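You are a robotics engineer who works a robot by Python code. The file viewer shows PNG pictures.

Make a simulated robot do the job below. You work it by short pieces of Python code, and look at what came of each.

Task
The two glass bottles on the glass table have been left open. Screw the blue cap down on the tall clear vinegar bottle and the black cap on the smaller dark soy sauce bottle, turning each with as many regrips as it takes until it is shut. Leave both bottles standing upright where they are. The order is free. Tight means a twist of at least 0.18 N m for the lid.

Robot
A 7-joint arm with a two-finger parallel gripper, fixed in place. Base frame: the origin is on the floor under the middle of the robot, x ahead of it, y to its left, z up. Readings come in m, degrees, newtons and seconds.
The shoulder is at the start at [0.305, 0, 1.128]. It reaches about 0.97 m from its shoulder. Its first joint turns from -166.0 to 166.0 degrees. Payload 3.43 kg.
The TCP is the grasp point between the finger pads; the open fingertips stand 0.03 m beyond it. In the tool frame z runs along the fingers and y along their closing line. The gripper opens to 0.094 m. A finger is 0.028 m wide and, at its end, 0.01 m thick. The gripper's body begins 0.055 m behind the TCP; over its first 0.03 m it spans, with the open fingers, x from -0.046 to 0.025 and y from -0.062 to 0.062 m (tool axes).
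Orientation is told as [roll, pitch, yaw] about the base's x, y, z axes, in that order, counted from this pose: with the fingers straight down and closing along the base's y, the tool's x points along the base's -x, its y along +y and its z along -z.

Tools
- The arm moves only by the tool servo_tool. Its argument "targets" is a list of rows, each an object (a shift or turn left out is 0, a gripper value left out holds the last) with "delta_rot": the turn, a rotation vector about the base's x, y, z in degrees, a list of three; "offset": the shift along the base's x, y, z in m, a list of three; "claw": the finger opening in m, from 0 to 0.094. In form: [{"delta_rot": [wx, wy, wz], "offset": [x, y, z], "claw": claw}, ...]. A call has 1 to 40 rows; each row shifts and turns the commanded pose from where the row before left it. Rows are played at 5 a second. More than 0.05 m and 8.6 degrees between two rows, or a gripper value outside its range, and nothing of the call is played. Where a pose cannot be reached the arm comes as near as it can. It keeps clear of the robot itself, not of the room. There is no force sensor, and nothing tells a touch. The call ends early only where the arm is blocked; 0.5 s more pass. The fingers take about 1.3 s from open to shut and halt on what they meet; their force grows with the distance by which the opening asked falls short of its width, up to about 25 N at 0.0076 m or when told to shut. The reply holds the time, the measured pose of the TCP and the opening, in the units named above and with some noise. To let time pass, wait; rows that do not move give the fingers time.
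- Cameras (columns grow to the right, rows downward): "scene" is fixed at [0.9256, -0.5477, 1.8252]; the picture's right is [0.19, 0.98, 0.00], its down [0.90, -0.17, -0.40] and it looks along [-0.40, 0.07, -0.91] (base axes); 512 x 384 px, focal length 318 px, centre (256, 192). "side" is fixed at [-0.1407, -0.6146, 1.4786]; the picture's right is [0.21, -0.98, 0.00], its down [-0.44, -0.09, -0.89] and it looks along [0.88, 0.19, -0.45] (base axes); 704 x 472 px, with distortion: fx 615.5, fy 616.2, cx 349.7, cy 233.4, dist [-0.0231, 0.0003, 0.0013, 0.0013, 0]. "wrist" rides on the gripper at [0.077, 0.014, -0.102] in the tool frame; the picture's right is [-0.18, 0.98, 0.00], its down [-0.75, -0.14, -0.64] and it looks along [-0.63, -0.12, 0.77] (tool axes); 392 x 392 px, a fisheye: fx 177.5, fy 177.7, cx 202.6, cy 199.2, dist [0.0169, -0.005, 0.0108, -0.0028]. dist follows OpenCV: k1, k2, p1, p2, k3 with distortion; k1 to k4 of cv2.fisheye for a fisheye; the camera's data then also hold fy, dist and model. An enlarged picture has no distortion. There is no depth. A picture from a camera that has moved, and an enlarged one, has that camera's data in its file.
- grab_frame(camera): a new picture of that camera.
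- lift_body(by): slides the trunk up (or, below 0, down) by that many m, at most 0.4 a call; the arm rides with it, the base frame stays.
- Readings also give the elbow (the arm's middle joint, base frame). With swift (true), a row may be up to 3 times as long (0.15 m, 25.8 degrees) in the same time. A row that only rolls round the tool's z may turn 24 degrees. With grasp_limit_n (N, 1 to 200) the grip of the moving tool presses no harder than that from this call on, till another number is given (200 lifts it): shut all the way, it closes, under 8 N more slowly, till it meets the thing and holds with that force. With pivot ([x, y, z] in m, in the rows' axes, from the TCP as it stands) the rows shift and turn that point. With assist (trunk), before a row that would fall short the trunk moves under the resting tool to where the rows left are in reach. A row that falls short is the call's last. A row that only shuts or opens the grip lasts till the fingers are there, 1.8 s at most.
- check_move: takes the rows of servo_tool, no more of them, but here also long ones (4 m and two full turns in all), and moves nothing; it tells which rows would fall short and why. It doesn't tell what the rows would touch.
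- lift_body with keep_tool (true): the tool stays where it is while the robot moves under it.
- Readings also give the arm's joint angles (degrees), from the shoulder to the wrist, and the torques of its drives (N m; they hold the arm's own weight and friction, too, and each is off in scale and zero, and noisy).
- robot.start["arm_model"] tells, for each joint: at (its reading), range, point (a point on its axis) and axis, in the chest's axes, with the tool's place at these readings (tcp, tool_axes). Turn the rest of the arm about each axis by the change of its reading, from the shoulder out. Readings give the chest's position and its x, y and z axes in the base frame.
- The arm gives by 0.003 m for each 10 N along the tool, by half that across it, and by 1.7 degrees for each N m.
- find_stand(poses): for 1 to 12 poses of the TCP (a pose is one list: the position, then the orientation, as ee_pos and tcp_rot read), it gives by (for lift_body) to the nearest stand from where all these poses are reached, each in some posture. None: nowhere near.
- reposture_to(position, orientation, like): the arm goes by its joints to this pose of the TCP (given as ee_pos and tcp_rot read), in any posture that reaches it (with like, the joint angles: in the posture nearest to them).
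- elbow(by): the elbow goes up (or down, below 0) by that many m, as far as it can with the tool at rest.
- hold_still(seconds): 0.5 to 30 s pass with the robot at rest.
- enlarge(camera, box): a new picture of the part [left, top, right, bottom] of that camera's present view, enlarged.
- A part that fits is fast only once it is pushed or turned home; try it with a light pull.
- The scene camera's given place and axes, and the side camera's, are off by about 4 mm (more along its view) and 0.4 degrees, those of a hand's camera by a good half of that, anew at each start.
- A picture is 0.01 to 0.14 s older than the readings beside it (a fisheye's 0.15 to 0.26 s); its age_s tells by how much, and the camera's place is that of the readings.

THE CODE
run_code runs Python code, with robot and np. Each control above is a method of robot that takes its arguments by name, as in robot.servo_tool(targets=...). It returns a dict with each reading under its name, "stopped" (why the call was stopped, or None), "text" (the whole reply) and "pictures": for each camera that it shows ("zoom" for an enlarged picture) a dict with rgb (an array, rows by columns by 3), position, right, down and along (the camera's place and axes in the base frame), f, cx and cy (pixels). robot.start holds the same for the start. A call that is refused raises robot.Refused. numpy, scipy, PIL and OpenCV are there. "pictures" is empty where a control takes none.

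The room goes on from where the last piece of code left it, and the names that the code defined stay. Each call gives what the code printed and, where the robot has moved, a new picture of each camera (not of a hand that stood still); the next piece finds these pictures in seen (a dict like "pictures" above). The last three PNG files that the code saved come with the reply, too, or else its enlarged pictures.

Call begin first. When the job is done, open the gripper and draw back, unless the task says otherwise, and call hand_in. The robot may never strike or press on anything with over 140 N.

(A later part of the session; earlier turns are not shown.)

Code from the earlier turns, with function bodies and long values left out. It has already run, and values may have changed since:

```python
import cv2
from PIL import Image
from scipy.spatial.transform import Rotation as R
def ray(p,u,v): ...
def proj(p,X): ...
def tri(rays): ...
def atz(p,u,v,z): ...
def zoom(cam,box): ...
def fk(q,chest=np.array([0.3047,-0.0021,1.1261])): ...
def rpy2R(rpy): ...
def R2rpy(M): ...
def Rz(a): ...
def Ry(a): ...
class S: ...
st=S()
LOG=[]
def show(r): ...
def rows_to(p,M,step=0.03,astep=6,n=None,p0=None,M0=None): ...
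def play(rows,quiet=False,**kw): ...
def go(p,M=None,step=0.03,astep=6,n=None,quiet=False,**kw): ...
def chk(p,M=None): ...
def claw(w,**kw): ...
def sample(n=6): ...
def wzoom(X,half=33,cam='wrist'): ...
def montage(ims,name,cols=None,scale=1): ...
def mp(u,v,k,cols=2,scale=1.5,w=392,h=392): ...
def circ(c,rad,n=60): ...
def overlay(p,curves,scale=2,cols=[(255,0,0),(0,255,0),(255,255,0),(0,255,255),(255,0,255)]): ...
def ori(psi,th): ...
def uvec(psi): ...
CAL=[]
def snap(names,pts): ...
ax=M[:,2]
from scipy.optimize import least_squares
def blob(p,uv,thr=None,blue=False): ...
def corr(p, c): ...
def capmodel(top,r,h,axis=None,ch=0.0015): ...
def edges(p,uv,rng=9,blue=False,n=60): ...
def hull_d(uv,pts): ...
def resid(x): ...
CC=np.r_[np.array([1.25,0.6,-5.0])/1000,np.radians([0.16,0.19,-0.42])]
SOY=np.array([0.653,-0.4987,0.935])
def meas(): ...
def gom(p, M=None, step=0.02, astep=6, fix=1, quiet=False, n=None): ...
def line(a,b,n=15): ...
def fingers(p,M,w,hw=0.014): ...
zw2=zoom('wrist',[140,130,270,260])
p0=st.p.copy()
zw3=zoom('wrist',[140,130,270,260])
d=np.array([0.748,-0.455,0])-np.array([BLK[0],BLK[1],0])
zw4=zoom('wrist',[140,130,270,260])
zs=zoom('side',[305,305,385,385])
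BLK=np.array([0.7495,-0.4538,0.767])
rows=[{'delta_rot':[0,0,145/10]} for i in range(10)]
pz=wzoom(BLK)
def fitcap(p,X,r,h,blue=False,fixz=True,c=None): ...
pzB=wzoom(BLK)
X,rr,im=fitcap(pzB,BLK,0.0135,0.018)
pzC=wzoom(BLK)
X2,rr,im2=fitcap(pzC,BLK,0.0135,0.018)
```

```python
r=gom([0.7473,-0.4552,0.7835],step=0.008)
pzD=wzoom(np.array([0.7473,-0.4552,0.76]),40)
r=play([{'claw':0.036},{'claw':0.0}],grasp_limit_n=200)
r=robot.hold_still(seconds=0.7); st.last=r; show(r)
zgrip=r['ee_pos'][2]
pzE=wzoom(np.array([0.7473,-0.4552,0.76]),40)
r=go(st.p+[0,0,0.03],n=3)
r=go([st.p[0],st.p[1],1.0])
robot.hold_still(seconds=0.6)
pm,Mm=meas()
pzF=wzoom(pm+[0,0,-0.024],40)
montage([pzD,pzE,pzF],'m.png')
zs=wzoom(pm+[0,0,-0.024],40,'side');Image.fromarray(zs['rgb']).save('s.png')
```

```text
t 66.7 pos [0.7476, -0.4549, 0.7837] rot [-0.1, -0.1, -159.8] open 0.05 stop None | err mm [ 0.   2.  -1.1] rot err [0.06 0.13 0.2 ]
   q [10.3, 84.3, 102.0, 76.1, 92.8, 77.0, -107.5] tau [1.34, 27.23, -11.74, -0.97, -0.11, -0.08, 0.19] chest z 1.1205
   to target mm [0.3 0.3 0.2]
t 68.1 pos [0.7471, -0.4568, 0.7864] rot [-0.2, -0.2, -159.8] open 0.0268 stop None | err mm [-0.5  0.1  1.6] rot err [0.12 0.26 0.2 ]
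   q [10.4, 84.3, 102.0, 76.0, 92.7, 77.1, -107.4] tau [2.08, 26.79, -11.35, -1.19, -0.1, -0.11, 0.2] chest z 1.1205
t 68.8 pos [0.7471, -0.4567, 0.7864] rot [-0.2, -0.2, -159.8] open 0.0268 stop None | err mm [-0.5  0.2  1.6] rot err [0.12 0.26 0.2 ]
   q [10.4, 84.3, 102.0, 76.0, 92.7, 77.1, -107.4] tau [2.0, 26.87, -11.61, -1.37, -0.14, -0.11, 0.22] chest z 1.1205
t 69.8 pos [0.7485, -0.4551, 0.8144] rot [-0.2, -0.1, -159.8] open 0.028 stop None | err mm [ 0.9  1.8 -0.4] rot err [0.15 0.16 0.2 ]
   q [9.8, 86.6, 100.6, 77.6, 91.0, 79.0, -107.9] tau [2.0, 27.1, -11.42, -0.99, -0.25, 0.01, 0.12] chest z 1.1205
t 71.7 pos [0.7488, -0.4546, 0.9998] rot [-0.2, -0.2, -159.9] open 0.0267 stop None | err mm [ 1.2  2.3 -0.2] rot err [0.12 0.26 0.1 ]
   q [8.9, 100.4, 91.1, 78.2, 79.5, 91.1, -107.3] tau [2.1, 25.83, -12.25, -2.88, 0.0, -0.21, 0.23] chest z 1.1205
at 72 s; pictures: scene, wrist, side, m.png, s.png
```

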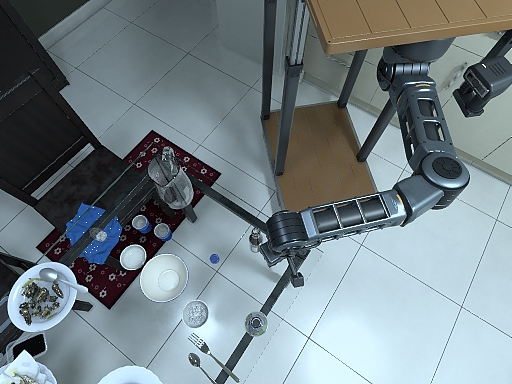

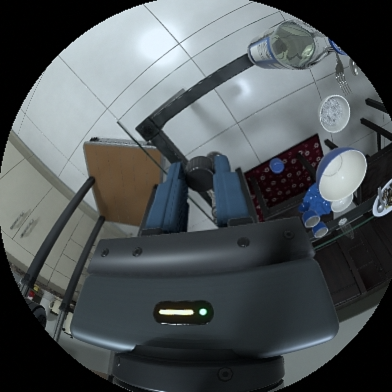

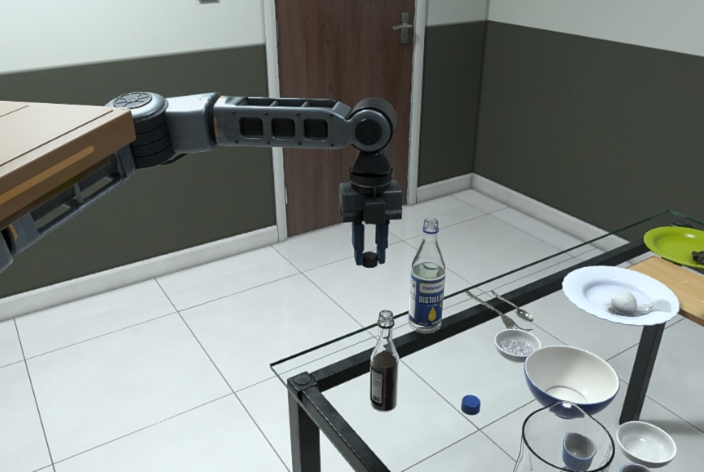

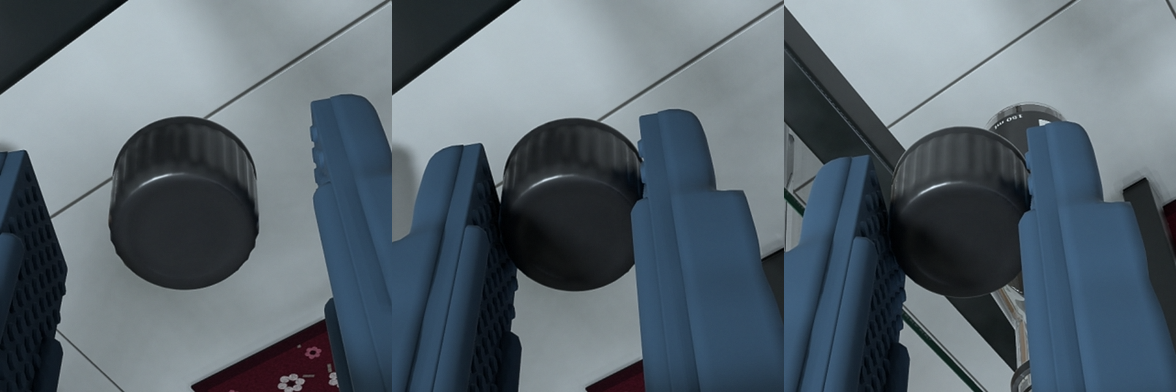

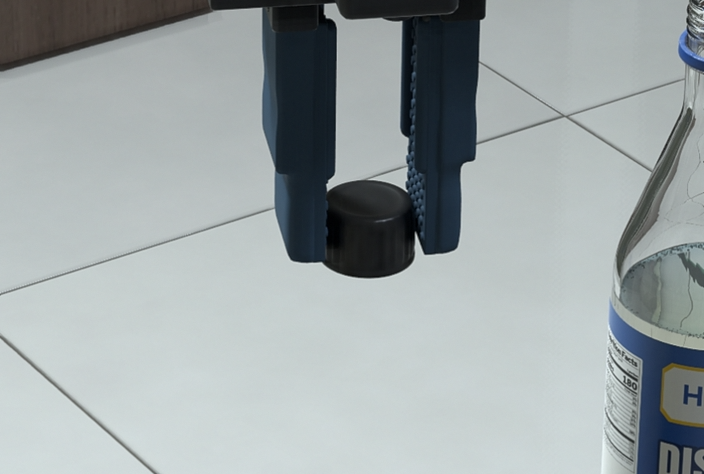

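```python
for p in (pzD,pzE,pzF): print(p['position'],p['f'],p['cx'],p['cy'],p['age_s'])
for a,b,c in LOG[-8:]:
    f=fk(c['joint angles'],np.array(c['chest position']))[0]
    print(c['t'],np.array(c['ee_pos']),(f-c['ee_pos'])*1000,c['chest position'],c['chest axes'][2])
def rect(p,f=900,cx=196,cy=330,sz=392):
    s=f/p['f']; A=np.array([[s,0,cx-s*p['cx']],[0,s,cy-s*p['cy']]])
    return cv2.warpAffine(p['rgb'],A,(sz,sz),flags=cv2.INTER_CUBIC)
a,b,c=[rect(p) for p in (pzD,pzE,pzF)]
montage([np.dstack([a[...,1],b[...,1],b[...,1]]),np.dstack([b[...,1],c[...,1],c[...,1]])],'m.png',scale=1.5)
```

```text
[ 0.8252 -0.4407  0.8851] 819.2 187.6 313.8 0.153
[ 0.8251 -0.4412  0.8854] 819.2 189.7 317.4 0.163
[ 0.824  -0.4405  1.1009] 815.8 185.7 328.7 0.164
63.5 [ 0.7492 -0.4543  0.8501] [-0.2537 -1.0472  2.4422] [0.3074, -0.001, 1.1205] [0.0017, -0.0005, 1.0]
64.5 [ 0.7469 -0.4549  0.805 ] [ 1.1219 -0.1962  3.3817] [0.3073, -0.001, 1.1205] [0.0016, -0.0005, 1.0]
64.9 [ 0.7477 -0.4546  0.805 ] [1.2148 0.2752 3.3821] [0.3074, -0.001, 1.1205] [0.0017, -0.0005, 1.0]
66.5 [ 0.7477 -0.4549  0.7835] [ 1.0553 -0.2594  3.9716] [0.3074, -0.001, 1.1205] [0.0017, -0.0005, 1.0]
66.7 [ 0.7476 -0.4549  0.7837] [ 1.0553 -0.2594  3.7716] [0.3073, -0.001, 1.1205] [0.0016, -0.0005, 1.0]
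68.1 [ 0.7471 -0.4568  0.7864] [1.0942 1.3334 1.0575] [0.3073, -0.001, 1.1205] [0.0016, -0.0005, 1.0]
69.8 [ 0.7485 -0.4551  0.8144] [-0.735  -0.0551  2.844 ] [0.3073, -0.001, 1.1205] [0.0016, -0.0005, 1.0]
71.7 [ 0.7488 -0.4546  0.9998] [-0.8989 -0.1538  3.4398] [0.3074, -0.001, 1.1205] [0.0017, -0.0005, 1.0]
at 72 s; pictures: m.png
```

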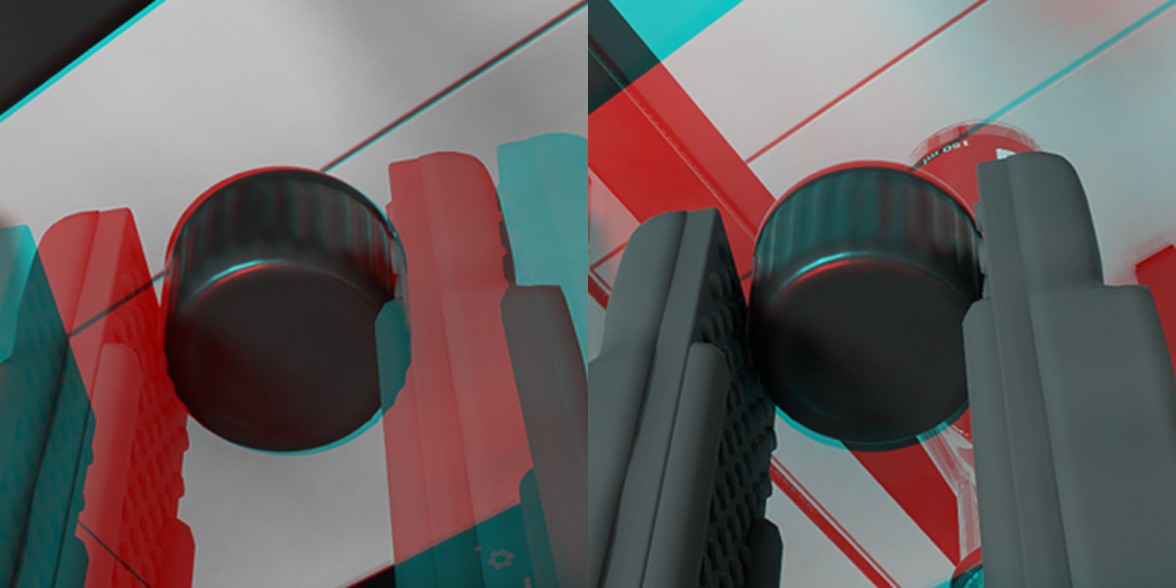

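```python
r=gom([SOY[0],SOY[1],1.0])
r=gom([SOY[0],SOY[1],0.984])
def look(X,name=None):
    st.last=robot.hold_still(seconds=0.6)
    a=wzoom(X,36); b=wzoom(X,40,'side')
    return a,b,meas()
LK=[look(SOY+[0,0,0.012])]
r=play([{'delta_rot':[0,0,-90/8]} for i in range(8)],quiet=True); r=gom([SOY[0],SOY[1],0.984])
LK.append(look(SOY+[0,0,0.012]))
montage([l[0] for l in LK],'m.png',scale=1.5);montage([l[1] for l in LK],'s.png')
for l in LK: print(l[2][0],l[0]['position'],l[2][1].T@(l[0]['position']-l[2][0]))
```

```text
t 74.3 pos [0.6535, -0.4996, 0.9994] rot [-0.2, -0.2, -159.8] open 0.0267 stop None | err mm [ 2.3  1.  -1.6] rot err [0.12 0.26 0.2 ]
   q [15.0, 101.2, 90.5, 85.1, 78.7, 90.5, -120.3] tau [2.1, 25.71, -12.19, -2.81, -0.19, 0.01, 0.2] chest z 1.1174
   to target mm [ 0.5 -0.9 -0.6]
t 75.6 pos [0.6545, -0.4976, 0.9846] rot [-0.2, -0.2, -159.9] open 0.0267 stop None | err mm [ 1.6  1.8 -0.6] rot err [0.12 0.26 0.1 ]
   q [14.8, 100.2, 91.4, 85.7, 79.6, 89.4, -120.4] tau [1.98, 25.93, -12.6, -2.92, -0.21, -0.04, 0.24] chest z 1.1174
   to target mm [1.5 1.1 0.6]
t 78.8 pos [0.653, -0.4981, 0.9842] rot [0.0, -0.3, 110.0] open 0.0267 stop None | err mm [ 0.2  2.7 -0.3] rot err [0.28 0.1  0.  ]
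   q [15.0, 97.6, 88.5, 85.5, 82.5, 92.3, -30.7] tau [1.66, 25.98, -12.55, -2.12, -0.14, -0.06, 0.08] chest z 1.1174
   to target mm [0.  0.6 0.2]
[ 0.6545 -0.4976  0.9847] [ 0.7313 -0.4837  1.0869] [ 0.0765  0.0131 -0.1025]
[ 0.653  -0.4981  0.9842] [ 0.6669 -0.5762  1.0853] [ 0.0776  0.0137 -0.1015]
at 79 s; pictures: scene, wrist, side, m.png, s.png
```

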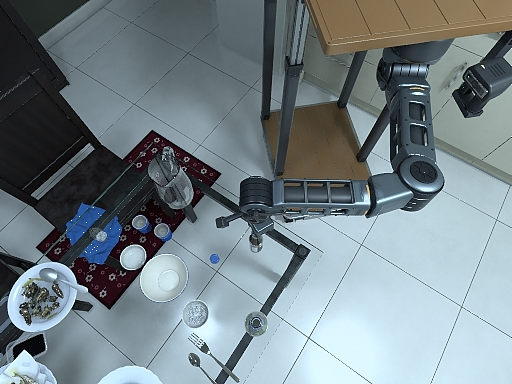

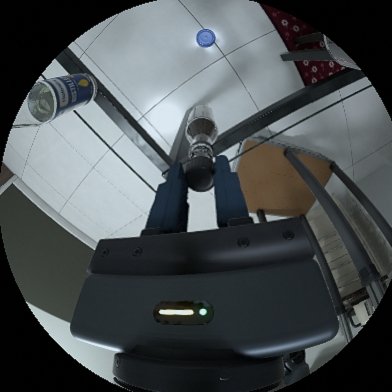

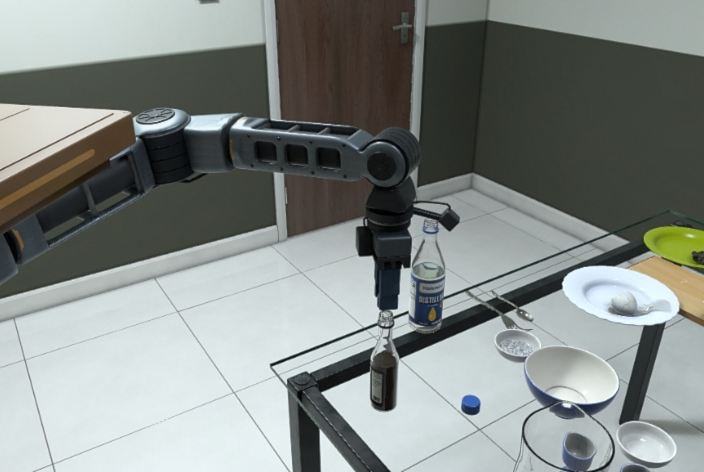

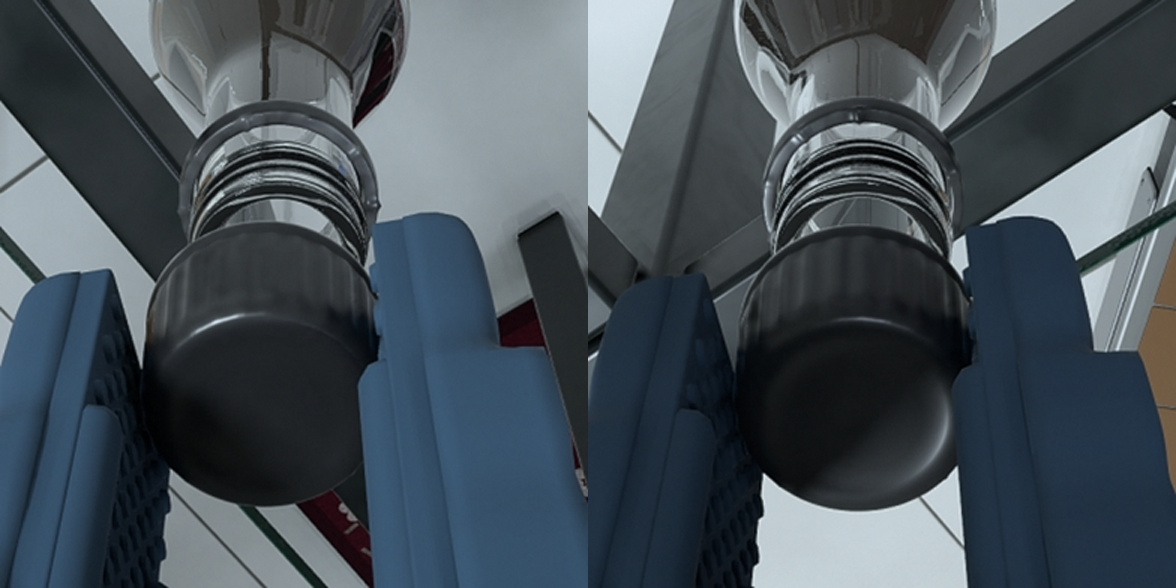

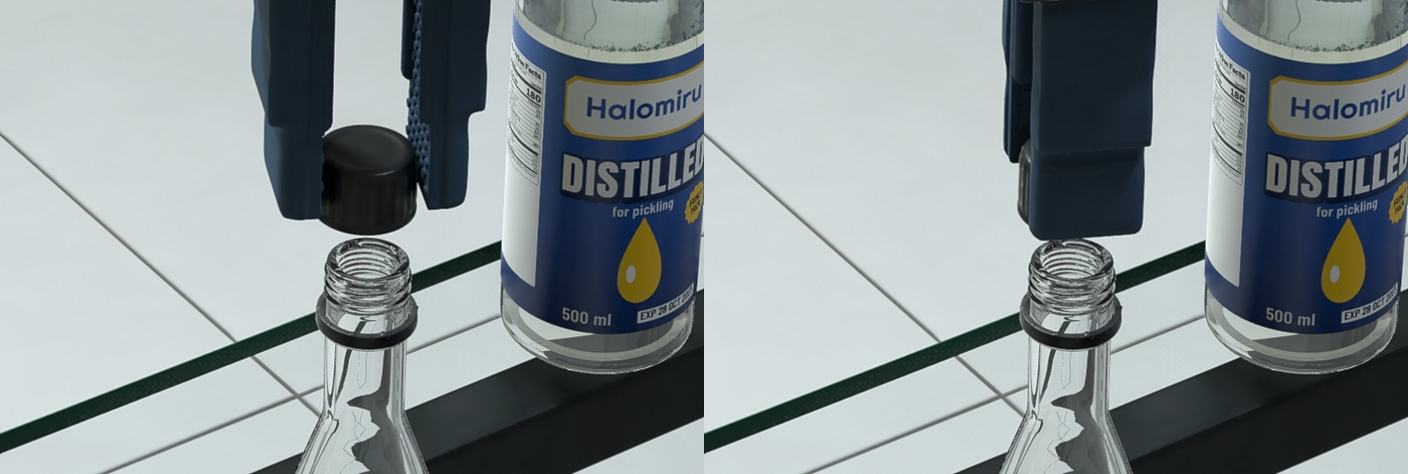

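```python
def fitshape(p,model,v0,keep=None,rngs=(12,6,4),blue=False,c=None,n=80):
    q=corr(p,CC if c is None else c); v=np.array(v0,float)
    for rng in rngs:
        b=edges(p,proj(q,model(v)),rng,blue,n)
        if keep is not None: b=b[keep(b)]
        v=least_squares(lambda v: hull_d(proj(q,model(v)),b),v,x_scale=1e-3,loss='soft_l1',f_scale=0.5).x
    return v,b,q
ims=[]
for a,b,(pm,Mm) in LK:
    q=corr(a,CC)
    zt=pm[2]-0.0165
    ims.append(overlay(q,[capmodel([pm[0],pm[1],zt],0.0136,0.018)[::2],circ(SOY+[0,0,-0.0185],0.0138),circ(SOY,0.0106)],2))
montage(ims,'m.png')
```

```text
at 79 s; pictures: m.png
```

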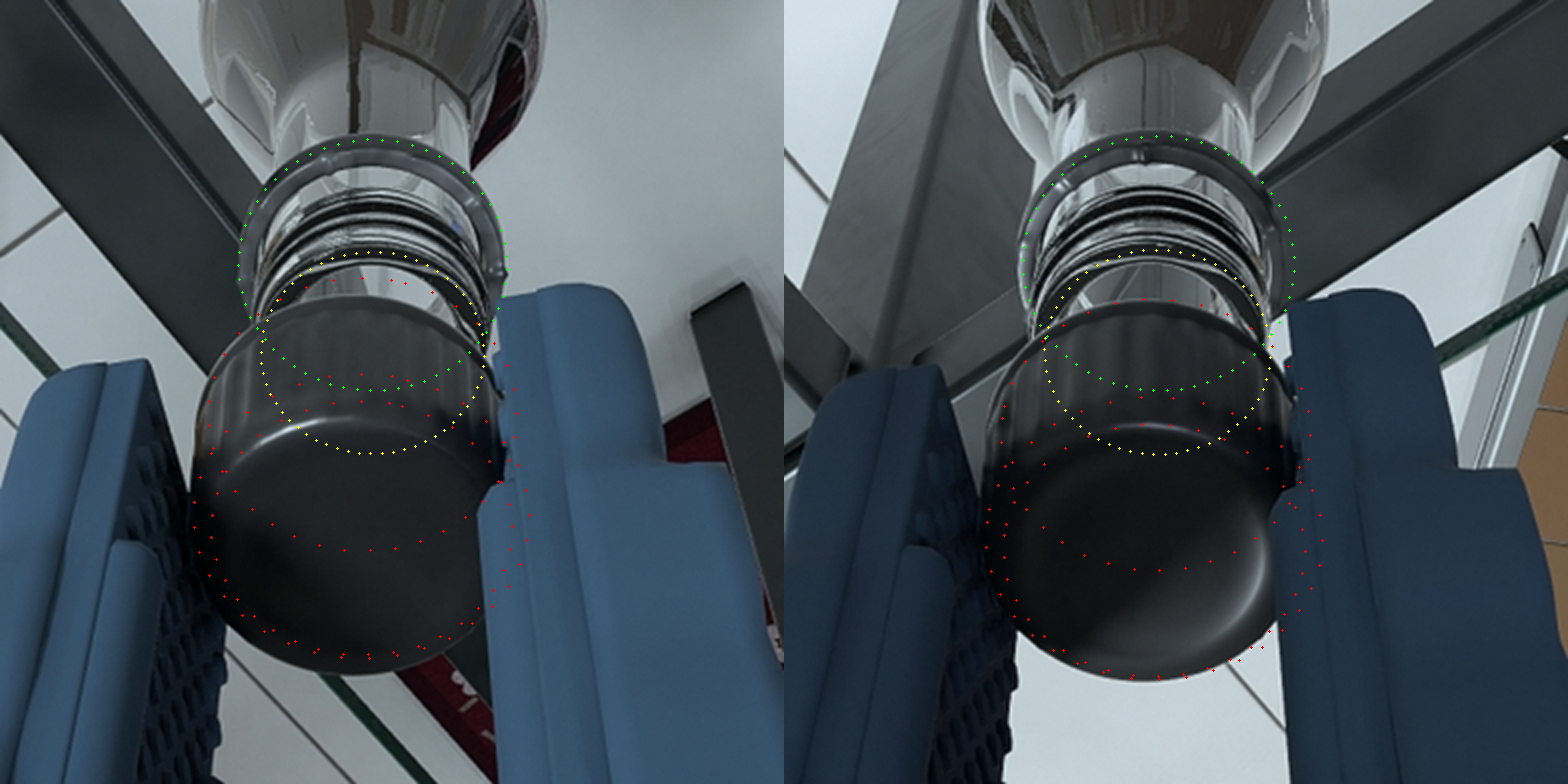

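```python
def avg(n=5):
    rs=[robot.hold_still(seconds=0.5) for i in range(n)]; st.last=rs[-1]
    return np.mean([x['joint torques'] for x in rs],0)
def jac():
    p,M,pts,axs=fk(st.last['joint angles'],np.array(st.last['chest position']))
    tip=p+M[:,2]*0.025
    return np.vstack([np.cross(axs,tip-pts).T,axs.T])
SIG=np.array([0.6,0.8,0.6,0.5,0.05,0.06,0.03])
def wrench(dt):
    # force and moment about vertical that the tool exerts on the room
    J=jac()[[0,1,2,5]]
    return np.linalg.lstsq(J.T/SIG[:,None],dt/SIG,rcond=None)[0]
r=play([{'delta_rot':[0,0,125/10]} for i in range(10)],quiet=True)
r=gom([SOY[0],SOY[1],0.976])
tau0=avg(6); print(tau0)
a,b,_=look(SOY+[0,0,0.006])
pm,Mm=meas()
montage([overlay(corr(a,CC),[capmodel([pm[0],pm[1],pm[2]-0.0165],0.0136,0.018)[::2],circ(SOY+[0,0,-0.0185],0.0138)],2)],'m.png');montage([b],'s.png')
```

```text
t 82.7 pos [0.6529, -0.4985, 0.9767] rot [-0.3, 0.1, -125.0] open 0.0267 stop None | err mm [0.3 2.3 0.6] rot err [0.25 0.19 0.  ]
   q [15.1, 101.5, 94.3, 85.8, 78.1, 86.8, -155.1] tau [2.38, 25.24, -11.81, -3.38, -0.25, 0.05, 0.21] chest z 1.1164
   to target mm [-0.1  0.2  0.7]
[  1.96    25.5617 -12.1067  -3.1783  -0.115   -0.02     0.1667]
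at 86 s; pictures: scene, wrist, side, m.png, s.png
```

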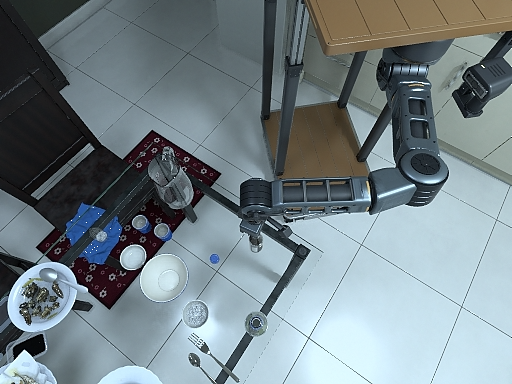

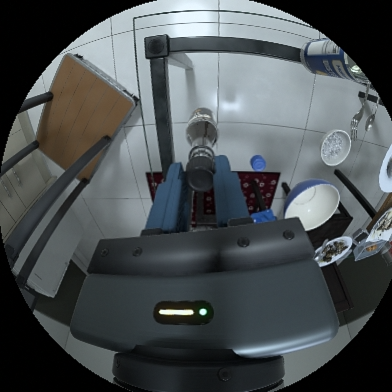

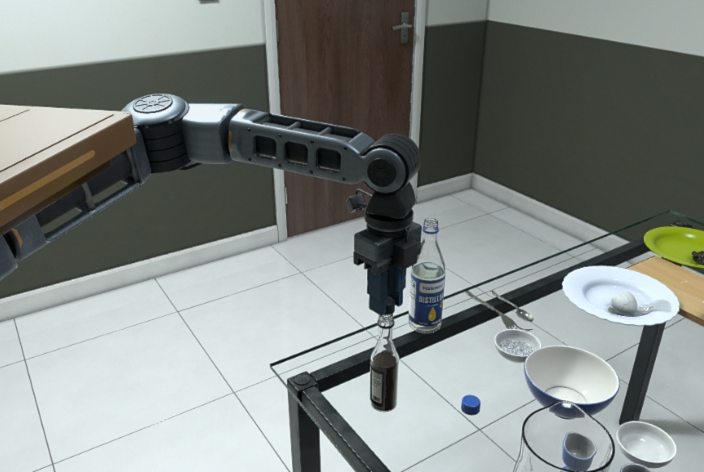

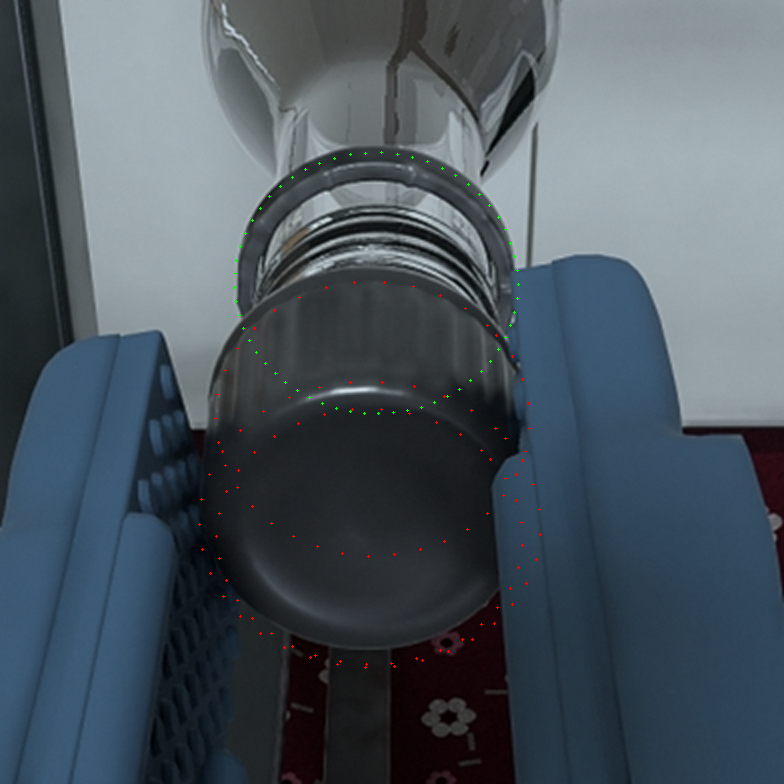

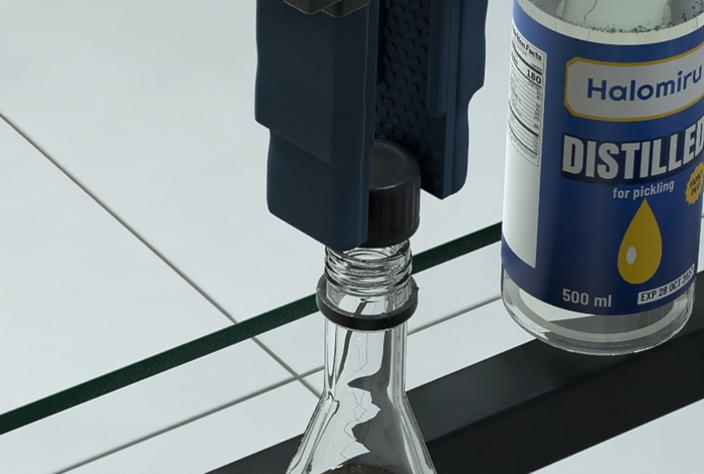

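```python
SB=[355,300,415,420]
side0=zoom('side',SB)
ims=[];sims=[]
for i in range(11):
    r=go(st.p+[0,0,-0.002],n=1,quiet=True)
    t=avg(4); w=wrench(t-tau0)
    print(i,'cmd z %.4f'%st.p[2],st.last['ee_pos'],'open',st.last['opening'],'F',np.round(w,2),'dtau',np.round(t-tau0,2))
    if i%2==1 or w[2]<-4:
        ims.append(zoom('wrist',[166,130,238,202])); sims.append(zoom('side',[360,295,410,335])['rgb'][:,150:550])
    if w[2]<-4: break
montage(ims,'m.png',3);montage(sims,'s.png',3)
```

```text
0 cmd z 0.9741 [0.6529, -0.4993, 0.9739] open 0.0267 F [-0.13 -0.05  0.46 -0.01] dtau [-0.01  0.32 -0.1  -0.08 -0.03 -0.02  0.01]
1 cmd z 0.9721 [0.6524, -0.4999, 0.9709] open 0.0267 F [-0.2  -0.27 -0.22 -0.02] dtau [ 0.08 -0.08  0.13 -0.32 -0.04 -0.07  0.02]
2 cmd z 0.9701 [0.6545, -0.498, 0.9685] open 0.0267 F [-0.08 -0.12 -0.47  0.  ] dtau [-0.05 -0.44  0.01 -0.02 -0.02 -0.03 -0.  ]
3 cmd z 0.9681 [0.6548, -0.4984, 0.967] open 0.0267 F [-0.06 -0.12 -0.17  0.  ] dtau [-0.15 -0.04  0.12 -0.18 -0.02 -0.03 -0.  ]
4 cmd z 0.9661 [0.6527, -0.4989, 0.9648] open 0.0267 F [-0.11  0.02  0.14 -0.03] dtau [-0.14 -0.13 -0.18  0.04 -0.03 -0.    0.03]
5 cmd z 0.9641 [0.6535, -0.498, 0.9635] open 0.0267 F [-0.12 -0.    0.25 -0.03] dtau [ 0.04  0.17 -0.04 -0.06 -0.03 -0.01  0.03]
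6 cmd z 0.9621 [0.6526, -0.4998, 0.9622] open 0.0267 F [-0.1  -0.01 -0.24  0.  ] dtau [ 0.01 -0.08  0.12 -0.01 -0.03 -0.01 -0.  ]
7 cmd z 0.9601 [0.6546, -0.4992, 0.96] open 0.0267 F [ 0.   -0.05 -0.07  0.  ] dtau [-0.11  0.21  0.17  0.04  0.   -0.02 -0.  ]
8 cmd z 0.9581 [0.6533, -0.4995, 0.9574] open 0.0267 F [ 0.13 -0.32  0.27 -0.  ] dtau [ 0.02  0.13 -0.19 -0.05  0.04 -0.07  0.  ]
9 cmd z 0.9561 [0.6538, -0.4991, 0.9577] open 0.0267 F [ 0.26 -0.43 -3.53  0.  ] dtau [-0.35 -1.48  1.29  0.4   0.08 -0.09 -0.  ]
10 cmd z 0.9541 [0.6537, -0.4989, 0.9576] open 0.0267 F [ 0.67 -0.52 -8.29 -0.  ] dtau [-0.42 -3.6   3.22  0.32  0.17 -0.09  0.  ]
at 114 s; pictures: scene, wrist, side, m.png, s.png
```

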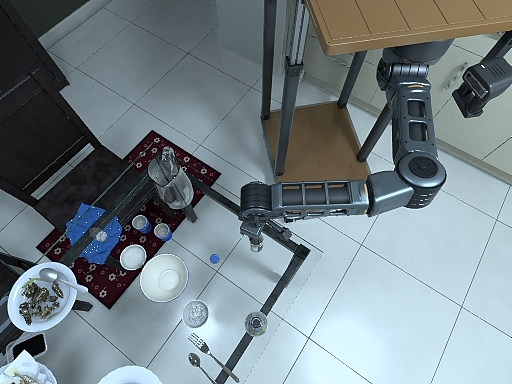

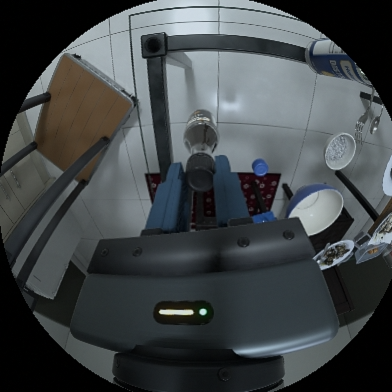

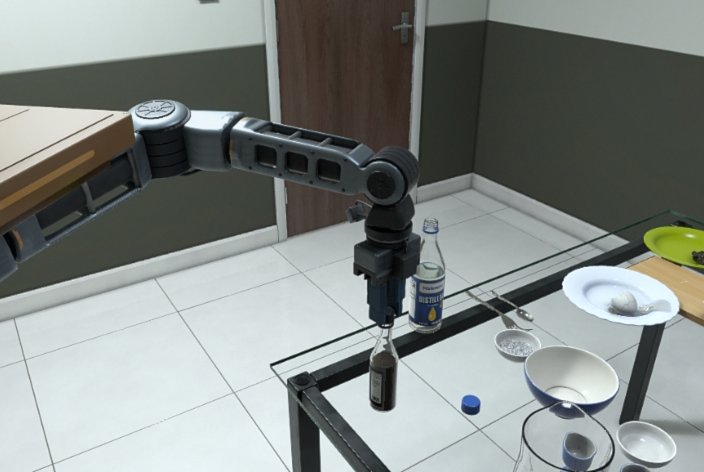

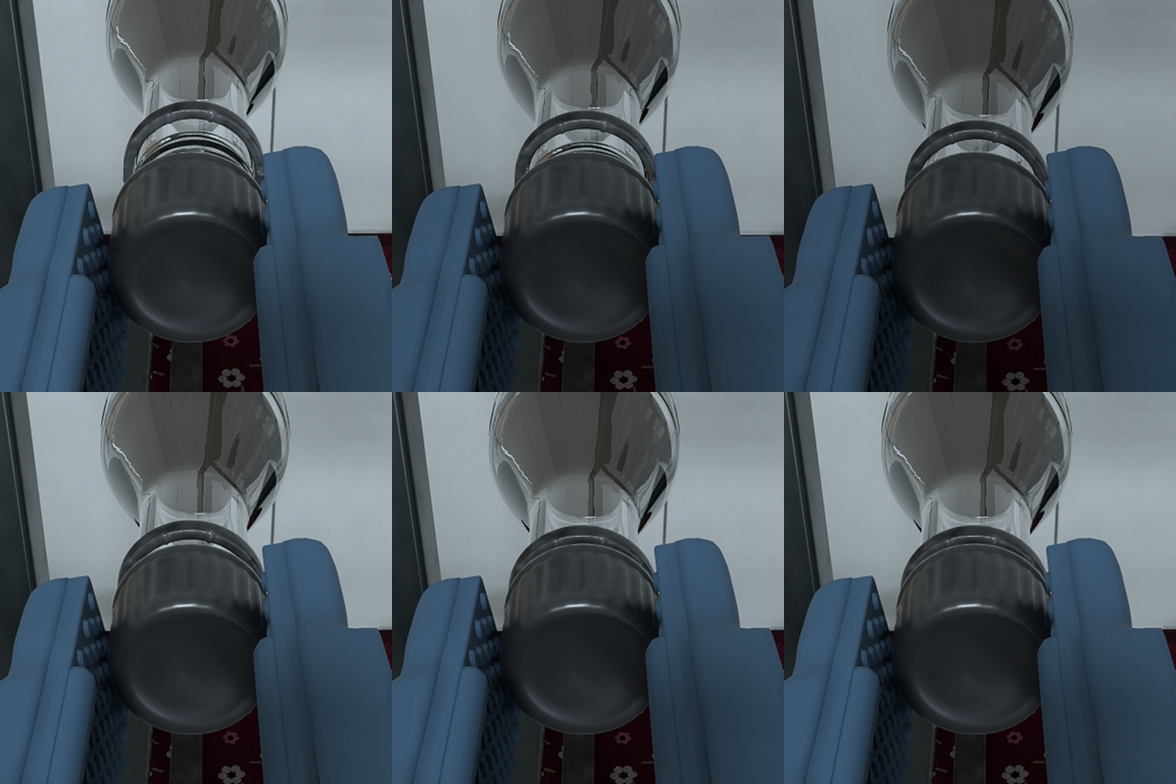

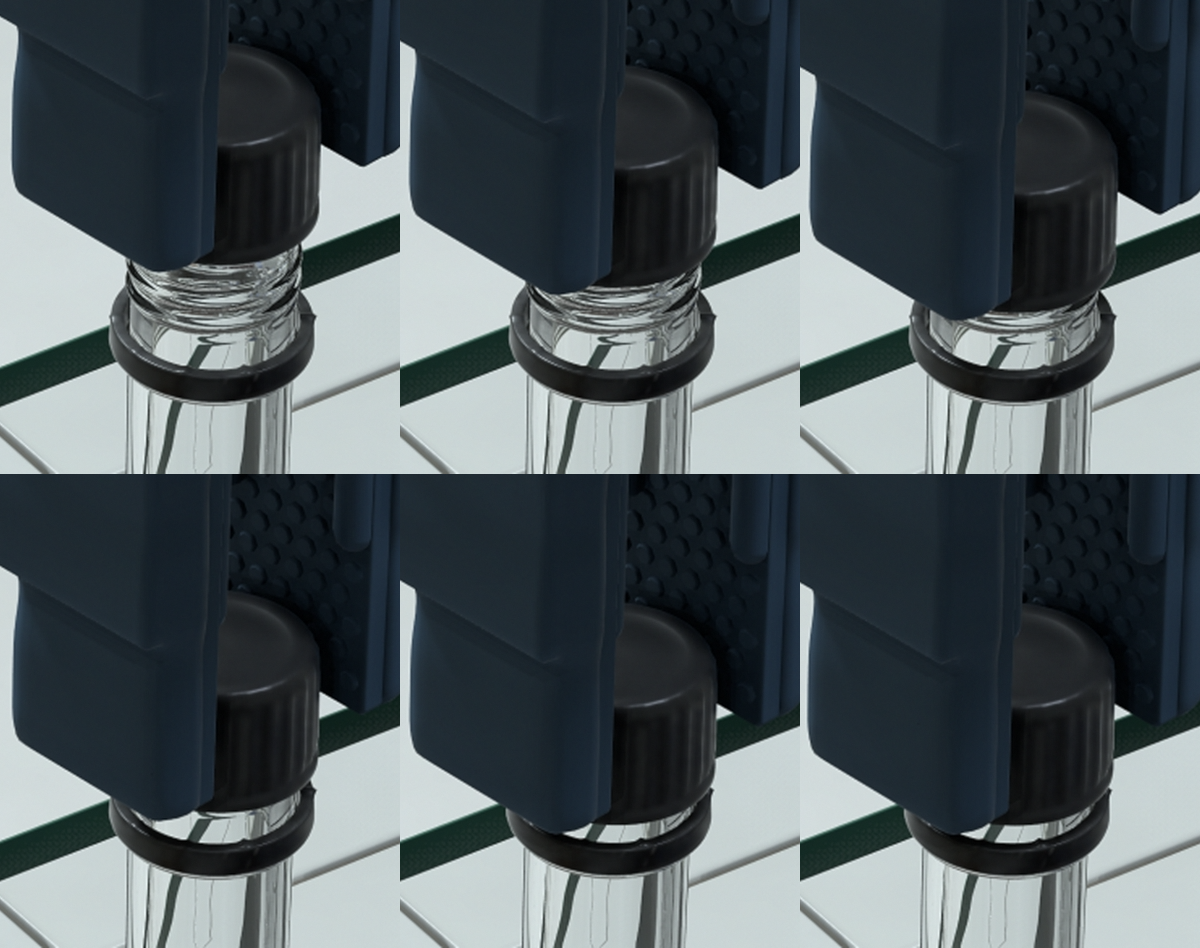

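```python
def turn(a,dz=0,step=5,n_avg=4):
    n=max(1,int(np.ceil(abs(a)/step)))
    play([{'delta_rot':[0,0,a/n],'offset':[0,0,dz/n]} for i in range(n)],quiet=True)
    t=avg(n_avg); w=wrench(t-tau0)
    print('yaw cmd %.1f'%R2rpy(st.R)[2],'meas',st.last['tcp_rot'],'q7',st.last['joint angles'][6],'cmdz %.4f'%st.p[2],st.last['ee_pos'],'open',st.last['opening'],'F',np.round(w,3))
    return w
def crop(p): return p['rgb'][:,200:500]
sims=[crop(side0),crop(zoom('side',SB))]
for i in range(3):
    w=turn(-30)
    sims.append(crop(zoom('side',SB)))
    if abs(w[3])>0.1 or np.linalg.norm(w[:2])>3: break
montage(sims,'s.png')
```

```text
yaw cmd -155.0 meas [0.0, 0.1, -154.9] q7 -125.5 cmdz 0.9541 [0.6541, -0.4993, 0.9573] open 0.0267 F [-0.23  -0.683 -5.347 -0.033]
yaw cmd 175.0 meas [0.0, 0.1, 175.3] q7 -95.8 cmdz 0.9541 [0.6528, -0.4993, 0.9569] open 0.0267 F [-0.619 -1.249 -8.616 -0.018]
yaw cmd 145.0 meas [0.0, 0.2, 145.0] q7 -66.1 cmdz 0.9541 [0.6531, -0.4988, 0.956] open 0.0267 F [-1.231 -1.288 -7.777 -0.002]
at 125 s; pictures: scene, wrist, side, s.png
```

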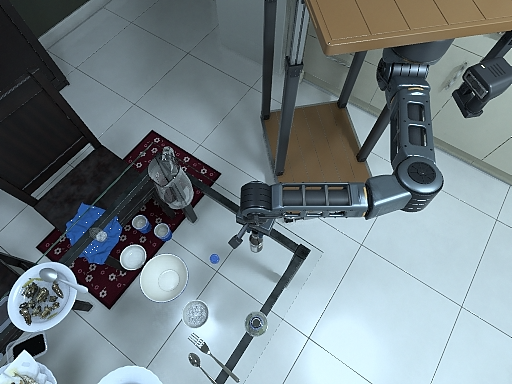

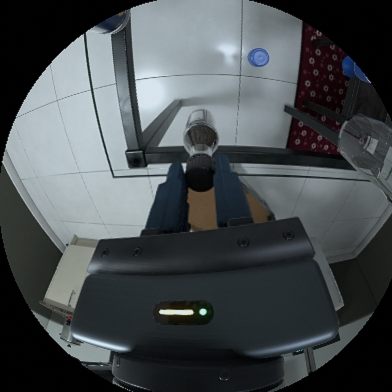

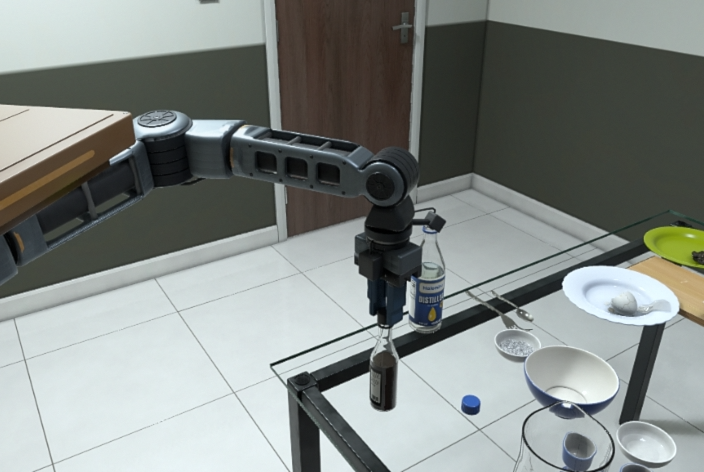

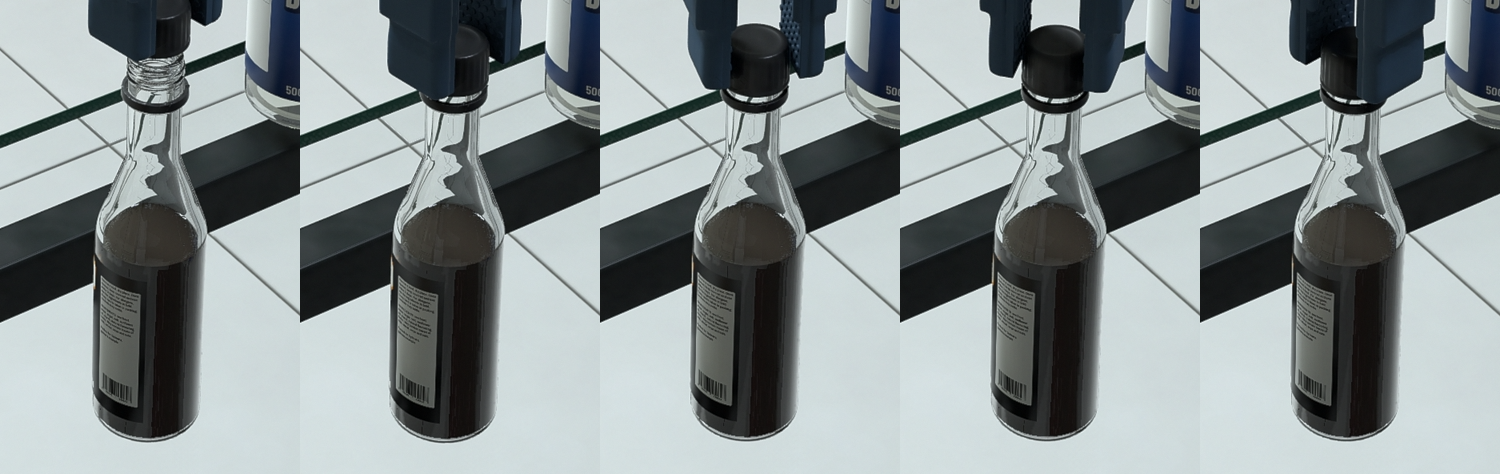

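```python
def track(p,ref,box):
    l,t,r_,b=box
    T=cv2.cvtColor(np.ascontiguousarray(ref['rgb'][t:b,l:r_]),cv2.COLOR_RGB2GRAY).astype(np.float32)
    I=cv2.cvtColor(np.ascontiguousarray(p['rgb'][t-15:b+15,l-40:r_+40]),cv2.COLOR_RGB2GRAY).astype(np.float32)
    m=cv2.matchTemplate(I,T,cv2.TM_CCOEFF_NORMED); y,x_=np.unravel_index(m.argmax(),m.shape)
    return int(x_-40),int(y-15),round(float(m.max()),2)
sims=[]
for i in range(5):
    w=turn(-24,-0.0002)
    p=zoom('side',SB); sims.append(crop(p)); tr=track(p,side0,(315,340,355,420)); print('   label',tr)
    if abs(w[3])>0.1 or np.linalg.norm(w[:2])>3.5 or tr[0]<-9: break
montage(sims,'s.png')
```

```text
yaw cmd 121.0 meas [0.0, 0.0, 121.0] q7 -41.7 cmdz 0.9539 [0.6534, -0.4988, 0.9556] open 0.0267 F [-0.151  0.014 -5.719 -0.023]
   label (-7, -3, 0.93)
yaw cmd 97.0 meas [0.2, 0.0, 97.0] q7 -18.0 cmdz 0.9537 [0.6533, -0.4987, 0.9554] open 0.0267 F [-0.119 -0.29  -5.811 -0.028]
   label (-7, -3, 0.95)
yaw cmd 73.0 meas [0.0, 0.0, 73.0] q7 5.8 cmdz 0.9535 [0.6532, -0.4992, 0.9551] open 0.0267 F [-0.249 -0.945 -5.851 -0.057]
   label (-8, -4, 0.92)
yaw cmd 49.0 meas [-0.1, 0.2, 49.2] q7 29.7 cmdz 0.9533 [0.6548, -0.4999, 0.9549] open 0.0267 F [-0.387 -1.661 -3.95  -0.035]
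   label (-12, -8, 0.9)
at 139 s; pictures: scene, wrist, side, s.png
```

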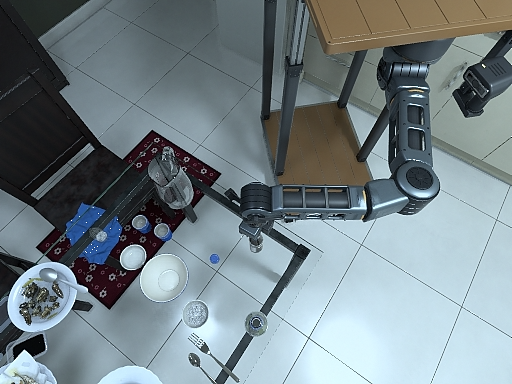

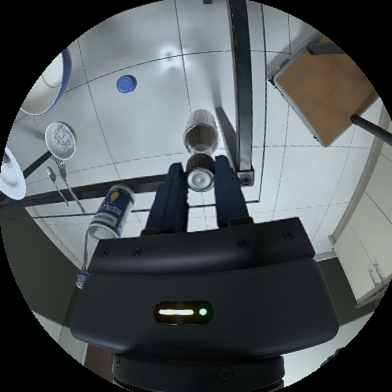

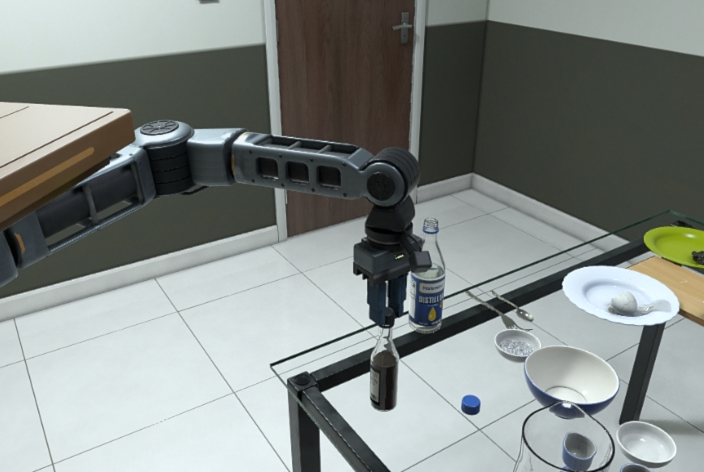

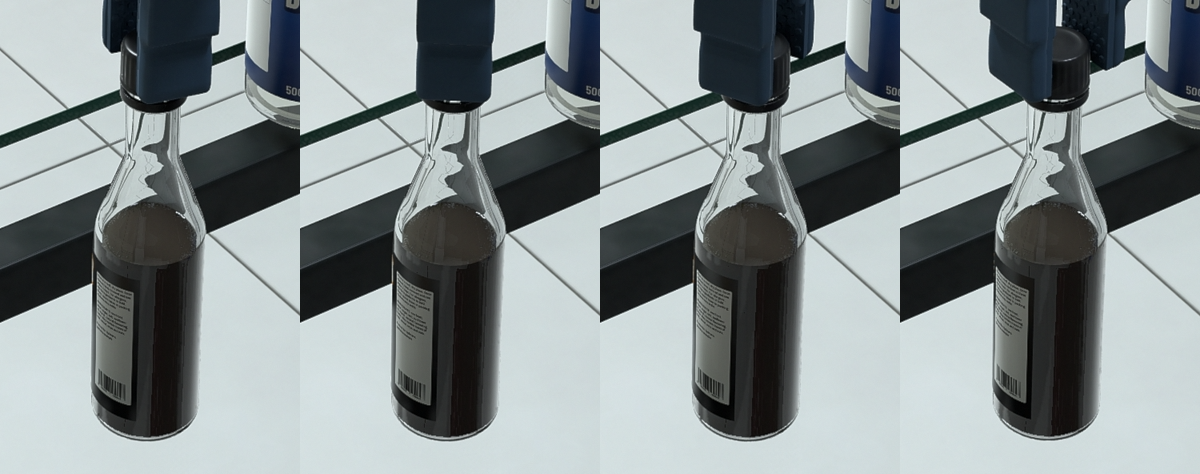

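```python
r=go(st.p+[0,0,0.0012],n=1,quiet=True)
r=play([{'claw':0.031},{'claw':0.036},{'claw':0.05}])
tau1=avg(8); print(tau1, tau1-tau0)
p=zoom('side',SB); print(track(p,side0,(315,340,355,420)))
zc=zoom('side',[360,295,410,335])
a=zoom('wrist',[160,120,244,204])
pm,Mm=meas()
montage([overlay(corr(a,CC),[capmodel([SOY[0],SOY[1],0.9385],0.0136,0.018)[::2],circ(SOY+[0,0,-0.0185],0.0138)],2)],'m.png');montage([crop(side0),crop(p),zc['rgb'][:,200:500]],'s.png')
```

```text
t 140.9 pos [0.652, -0.4991, 0.9543] rot [0.2, 0.0, 49.2] open 0.0497 stop None | err mm [-0.6  1.7 -0.2] rot err [0.13 0.15 0.2 ]
   q [14.9, 94.7, 89.5, 86.2, 85.3, 90.9, 29.7] tau [1.82, 26.07, -12.09, -2.14, -0.23, -0.09, 0.21] chest z 1.1197
[  1.9063  25.6587 -12.2887  -2.2325  -0.1537  -0.105    0.1787] [-0.0537  0.0971 -0.1821  0.9458 -0.0387 -0.085   0.0121]
(-12, -8, 0.9)
at 145 s; pictures: scene, wrist, side, m.png, s.png
```

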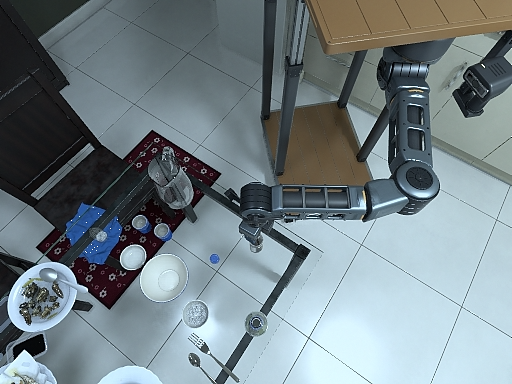

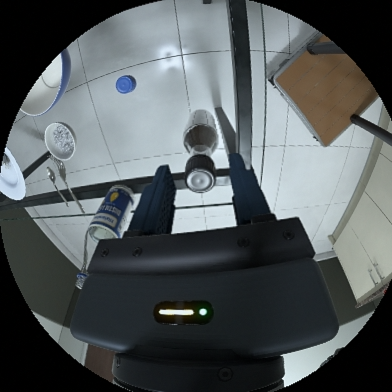

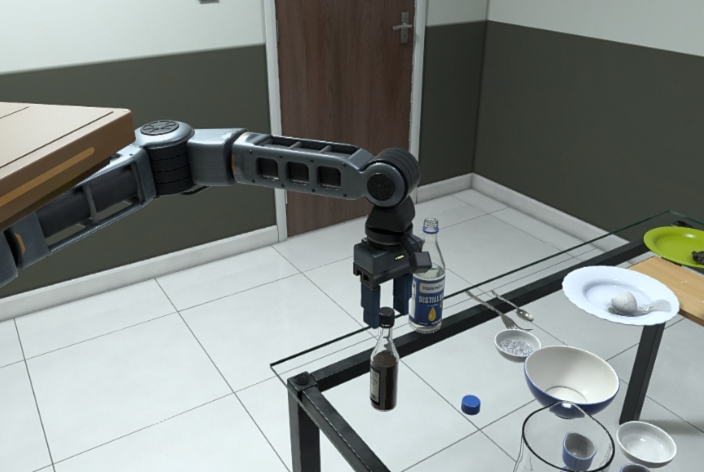

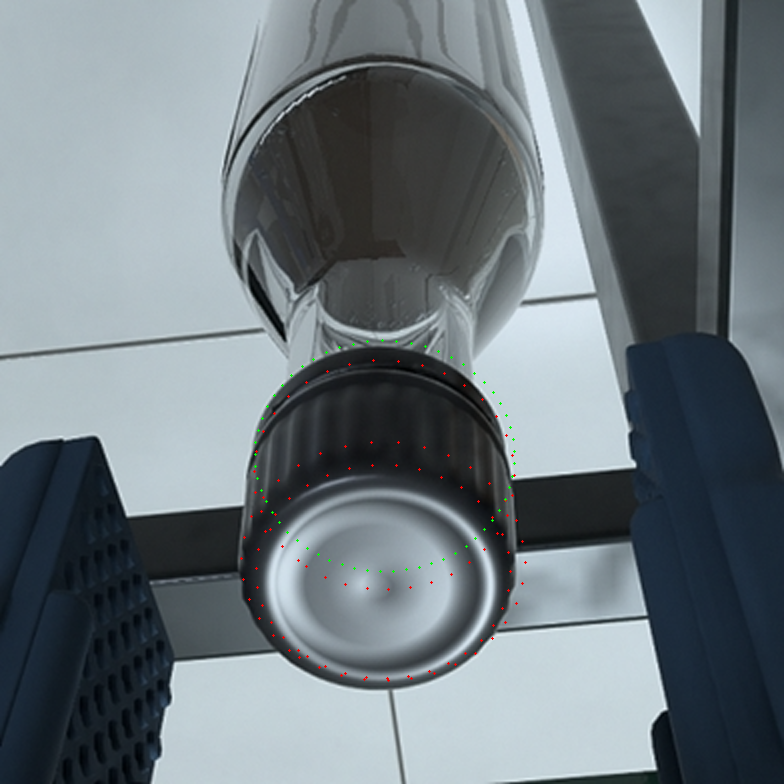

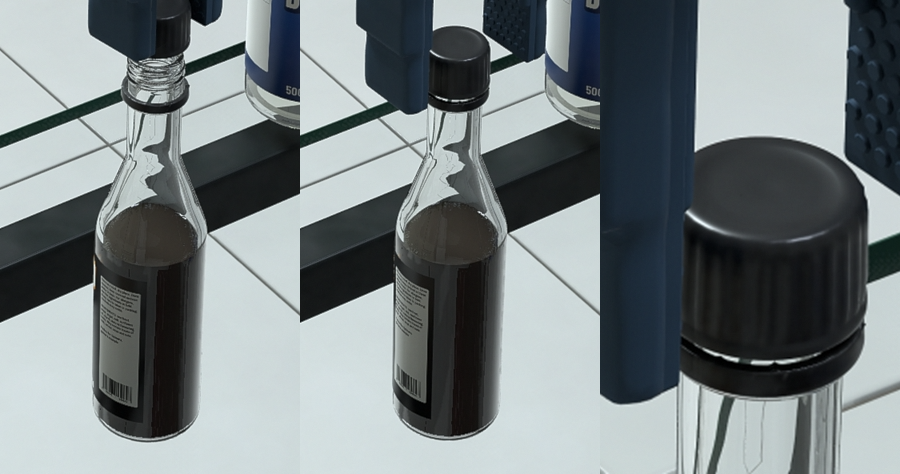

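```python
# camera pose in the tool frame (nominal), so that fits are free of reading noise
p0w=robot.start['pictures']['wrist']; Ms=rpy2R(robot.start['tcp_rot'])
Bc=np.mean([rpy2R(c[2]['tcp_rot']).T@np.stack([c[1]['right'],c[1]['down'],c[1]['along']],1) for c in CAL],0)
Bc=R.from_matrix(Bc).as_matrix()
Pc=np.mean([rpy2R(c[2]['tcp_rot']).T@(c[1]['position']-np.array(c[2]['ee_pos'])) for c in CAL],0); print(Bc.T,Pc)
Pc=np.array([0.077,0.014,-0.102])
def rel(p,M):
    # picture with camera placed relative to a TCP at the origin with orientation M
    q=dict(p); q['position']=M@Pc; q['right'],q['down'],q['along']=(M@Bc).T; return q
def caprel(p,M,ztop,r,h,blue=False,xy0=(0,0),keep=None):
    q=rel(p,M)
    v,b,qq=fitshape(q,lambda v: capmodel([v[0],v[1],ztop],r,h),xy0,keep=keep,blue=blue,rngs=(10,5,3))
    im=overlay(qq,[capmodel([v[0],v[1],ztop],r,h)[::2]],1.5)
    for u_,v_ in b: cv2.circle(im,(int(u_*1.5),int(v_*1.5)),1,(0,255,0),-1)
    return v,im
WB=[160,130,244,214]
FREE=[]
ims=[]
r=go([st.p[0],st.p[1],0.956],n=1,quiet=True)
for k in range(3):
    if k: play([{'delta_rot':[0,0,90/9]} for i in range(9)],quiet=True)
    t=avg(6); FREE.append((np.array(st.last['joint angles']),t))
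    a=zoom('wrist',WB); pm,Mm=meas()
    v,im=caprel(a,st.R,0.9385-0.956,0.0136,0.018,keep=lambda b:b[:,1]>215); ims.append(im)
    print('yaw',R2rpy(st.R)[2].round(1),'cmd',st.p,'meas',pm,'cam-based',a['position']-st.R@Pc,'cap rel base mm',v*1000,'tool',(st.R.T@np.r_[v,0])[:2]*1000,t)
montage(ims,'m.png')
```

```text
[[-0.1836  0.983  -0.0006]
 [-0.7534 -0.1411 -0.6422]
 [-0.6314 -0.1174  0.7665]] [ 0.0768  0.0144 -0.1017]
yaw 49.0 cmd [ 0.6526 -0.5008  0.956 ] meas [ 0.654  -0.4983  0.9559] cam-based [ 0.6537 -0.4975  0.956 ] cap rel base mm [1.3403 0.0759] tool [-0.9366 -0.9617] [  1.9033  25.6933 -12.3283  -1.9217  -0.1967  -0.0833   0.185 ]
yaw 139.0 cmd [ 0.6526 -0.5008  0.956 ] meas [ 0.6542 -0.4985  0.9558] cam-based [ 0.6531 -0.4978  0.9559] cap rel base mm [0.5636 0.51  ] tool [ 0.0908 -0.7546] [  1.8167  25.4883 -12.3017  -2.5783  -0.1183  -0.1      0.195 ]
yaw -131.0 cmd [ 0.6526 -0.5008  0.956 ] meas [ 0.6544 -0.4983  0.9559] cam-based [ 0.6549 -0.499   0.955 ] cap rel base mm [-1.6003 -1.5368] tool [-2.2097 -0.1996] [  1.805   25.5467 -11.925   -2.76    -0.11    -0.085    0.1917]
at 159 s; pictures: scene, wrist, side, m.png
```

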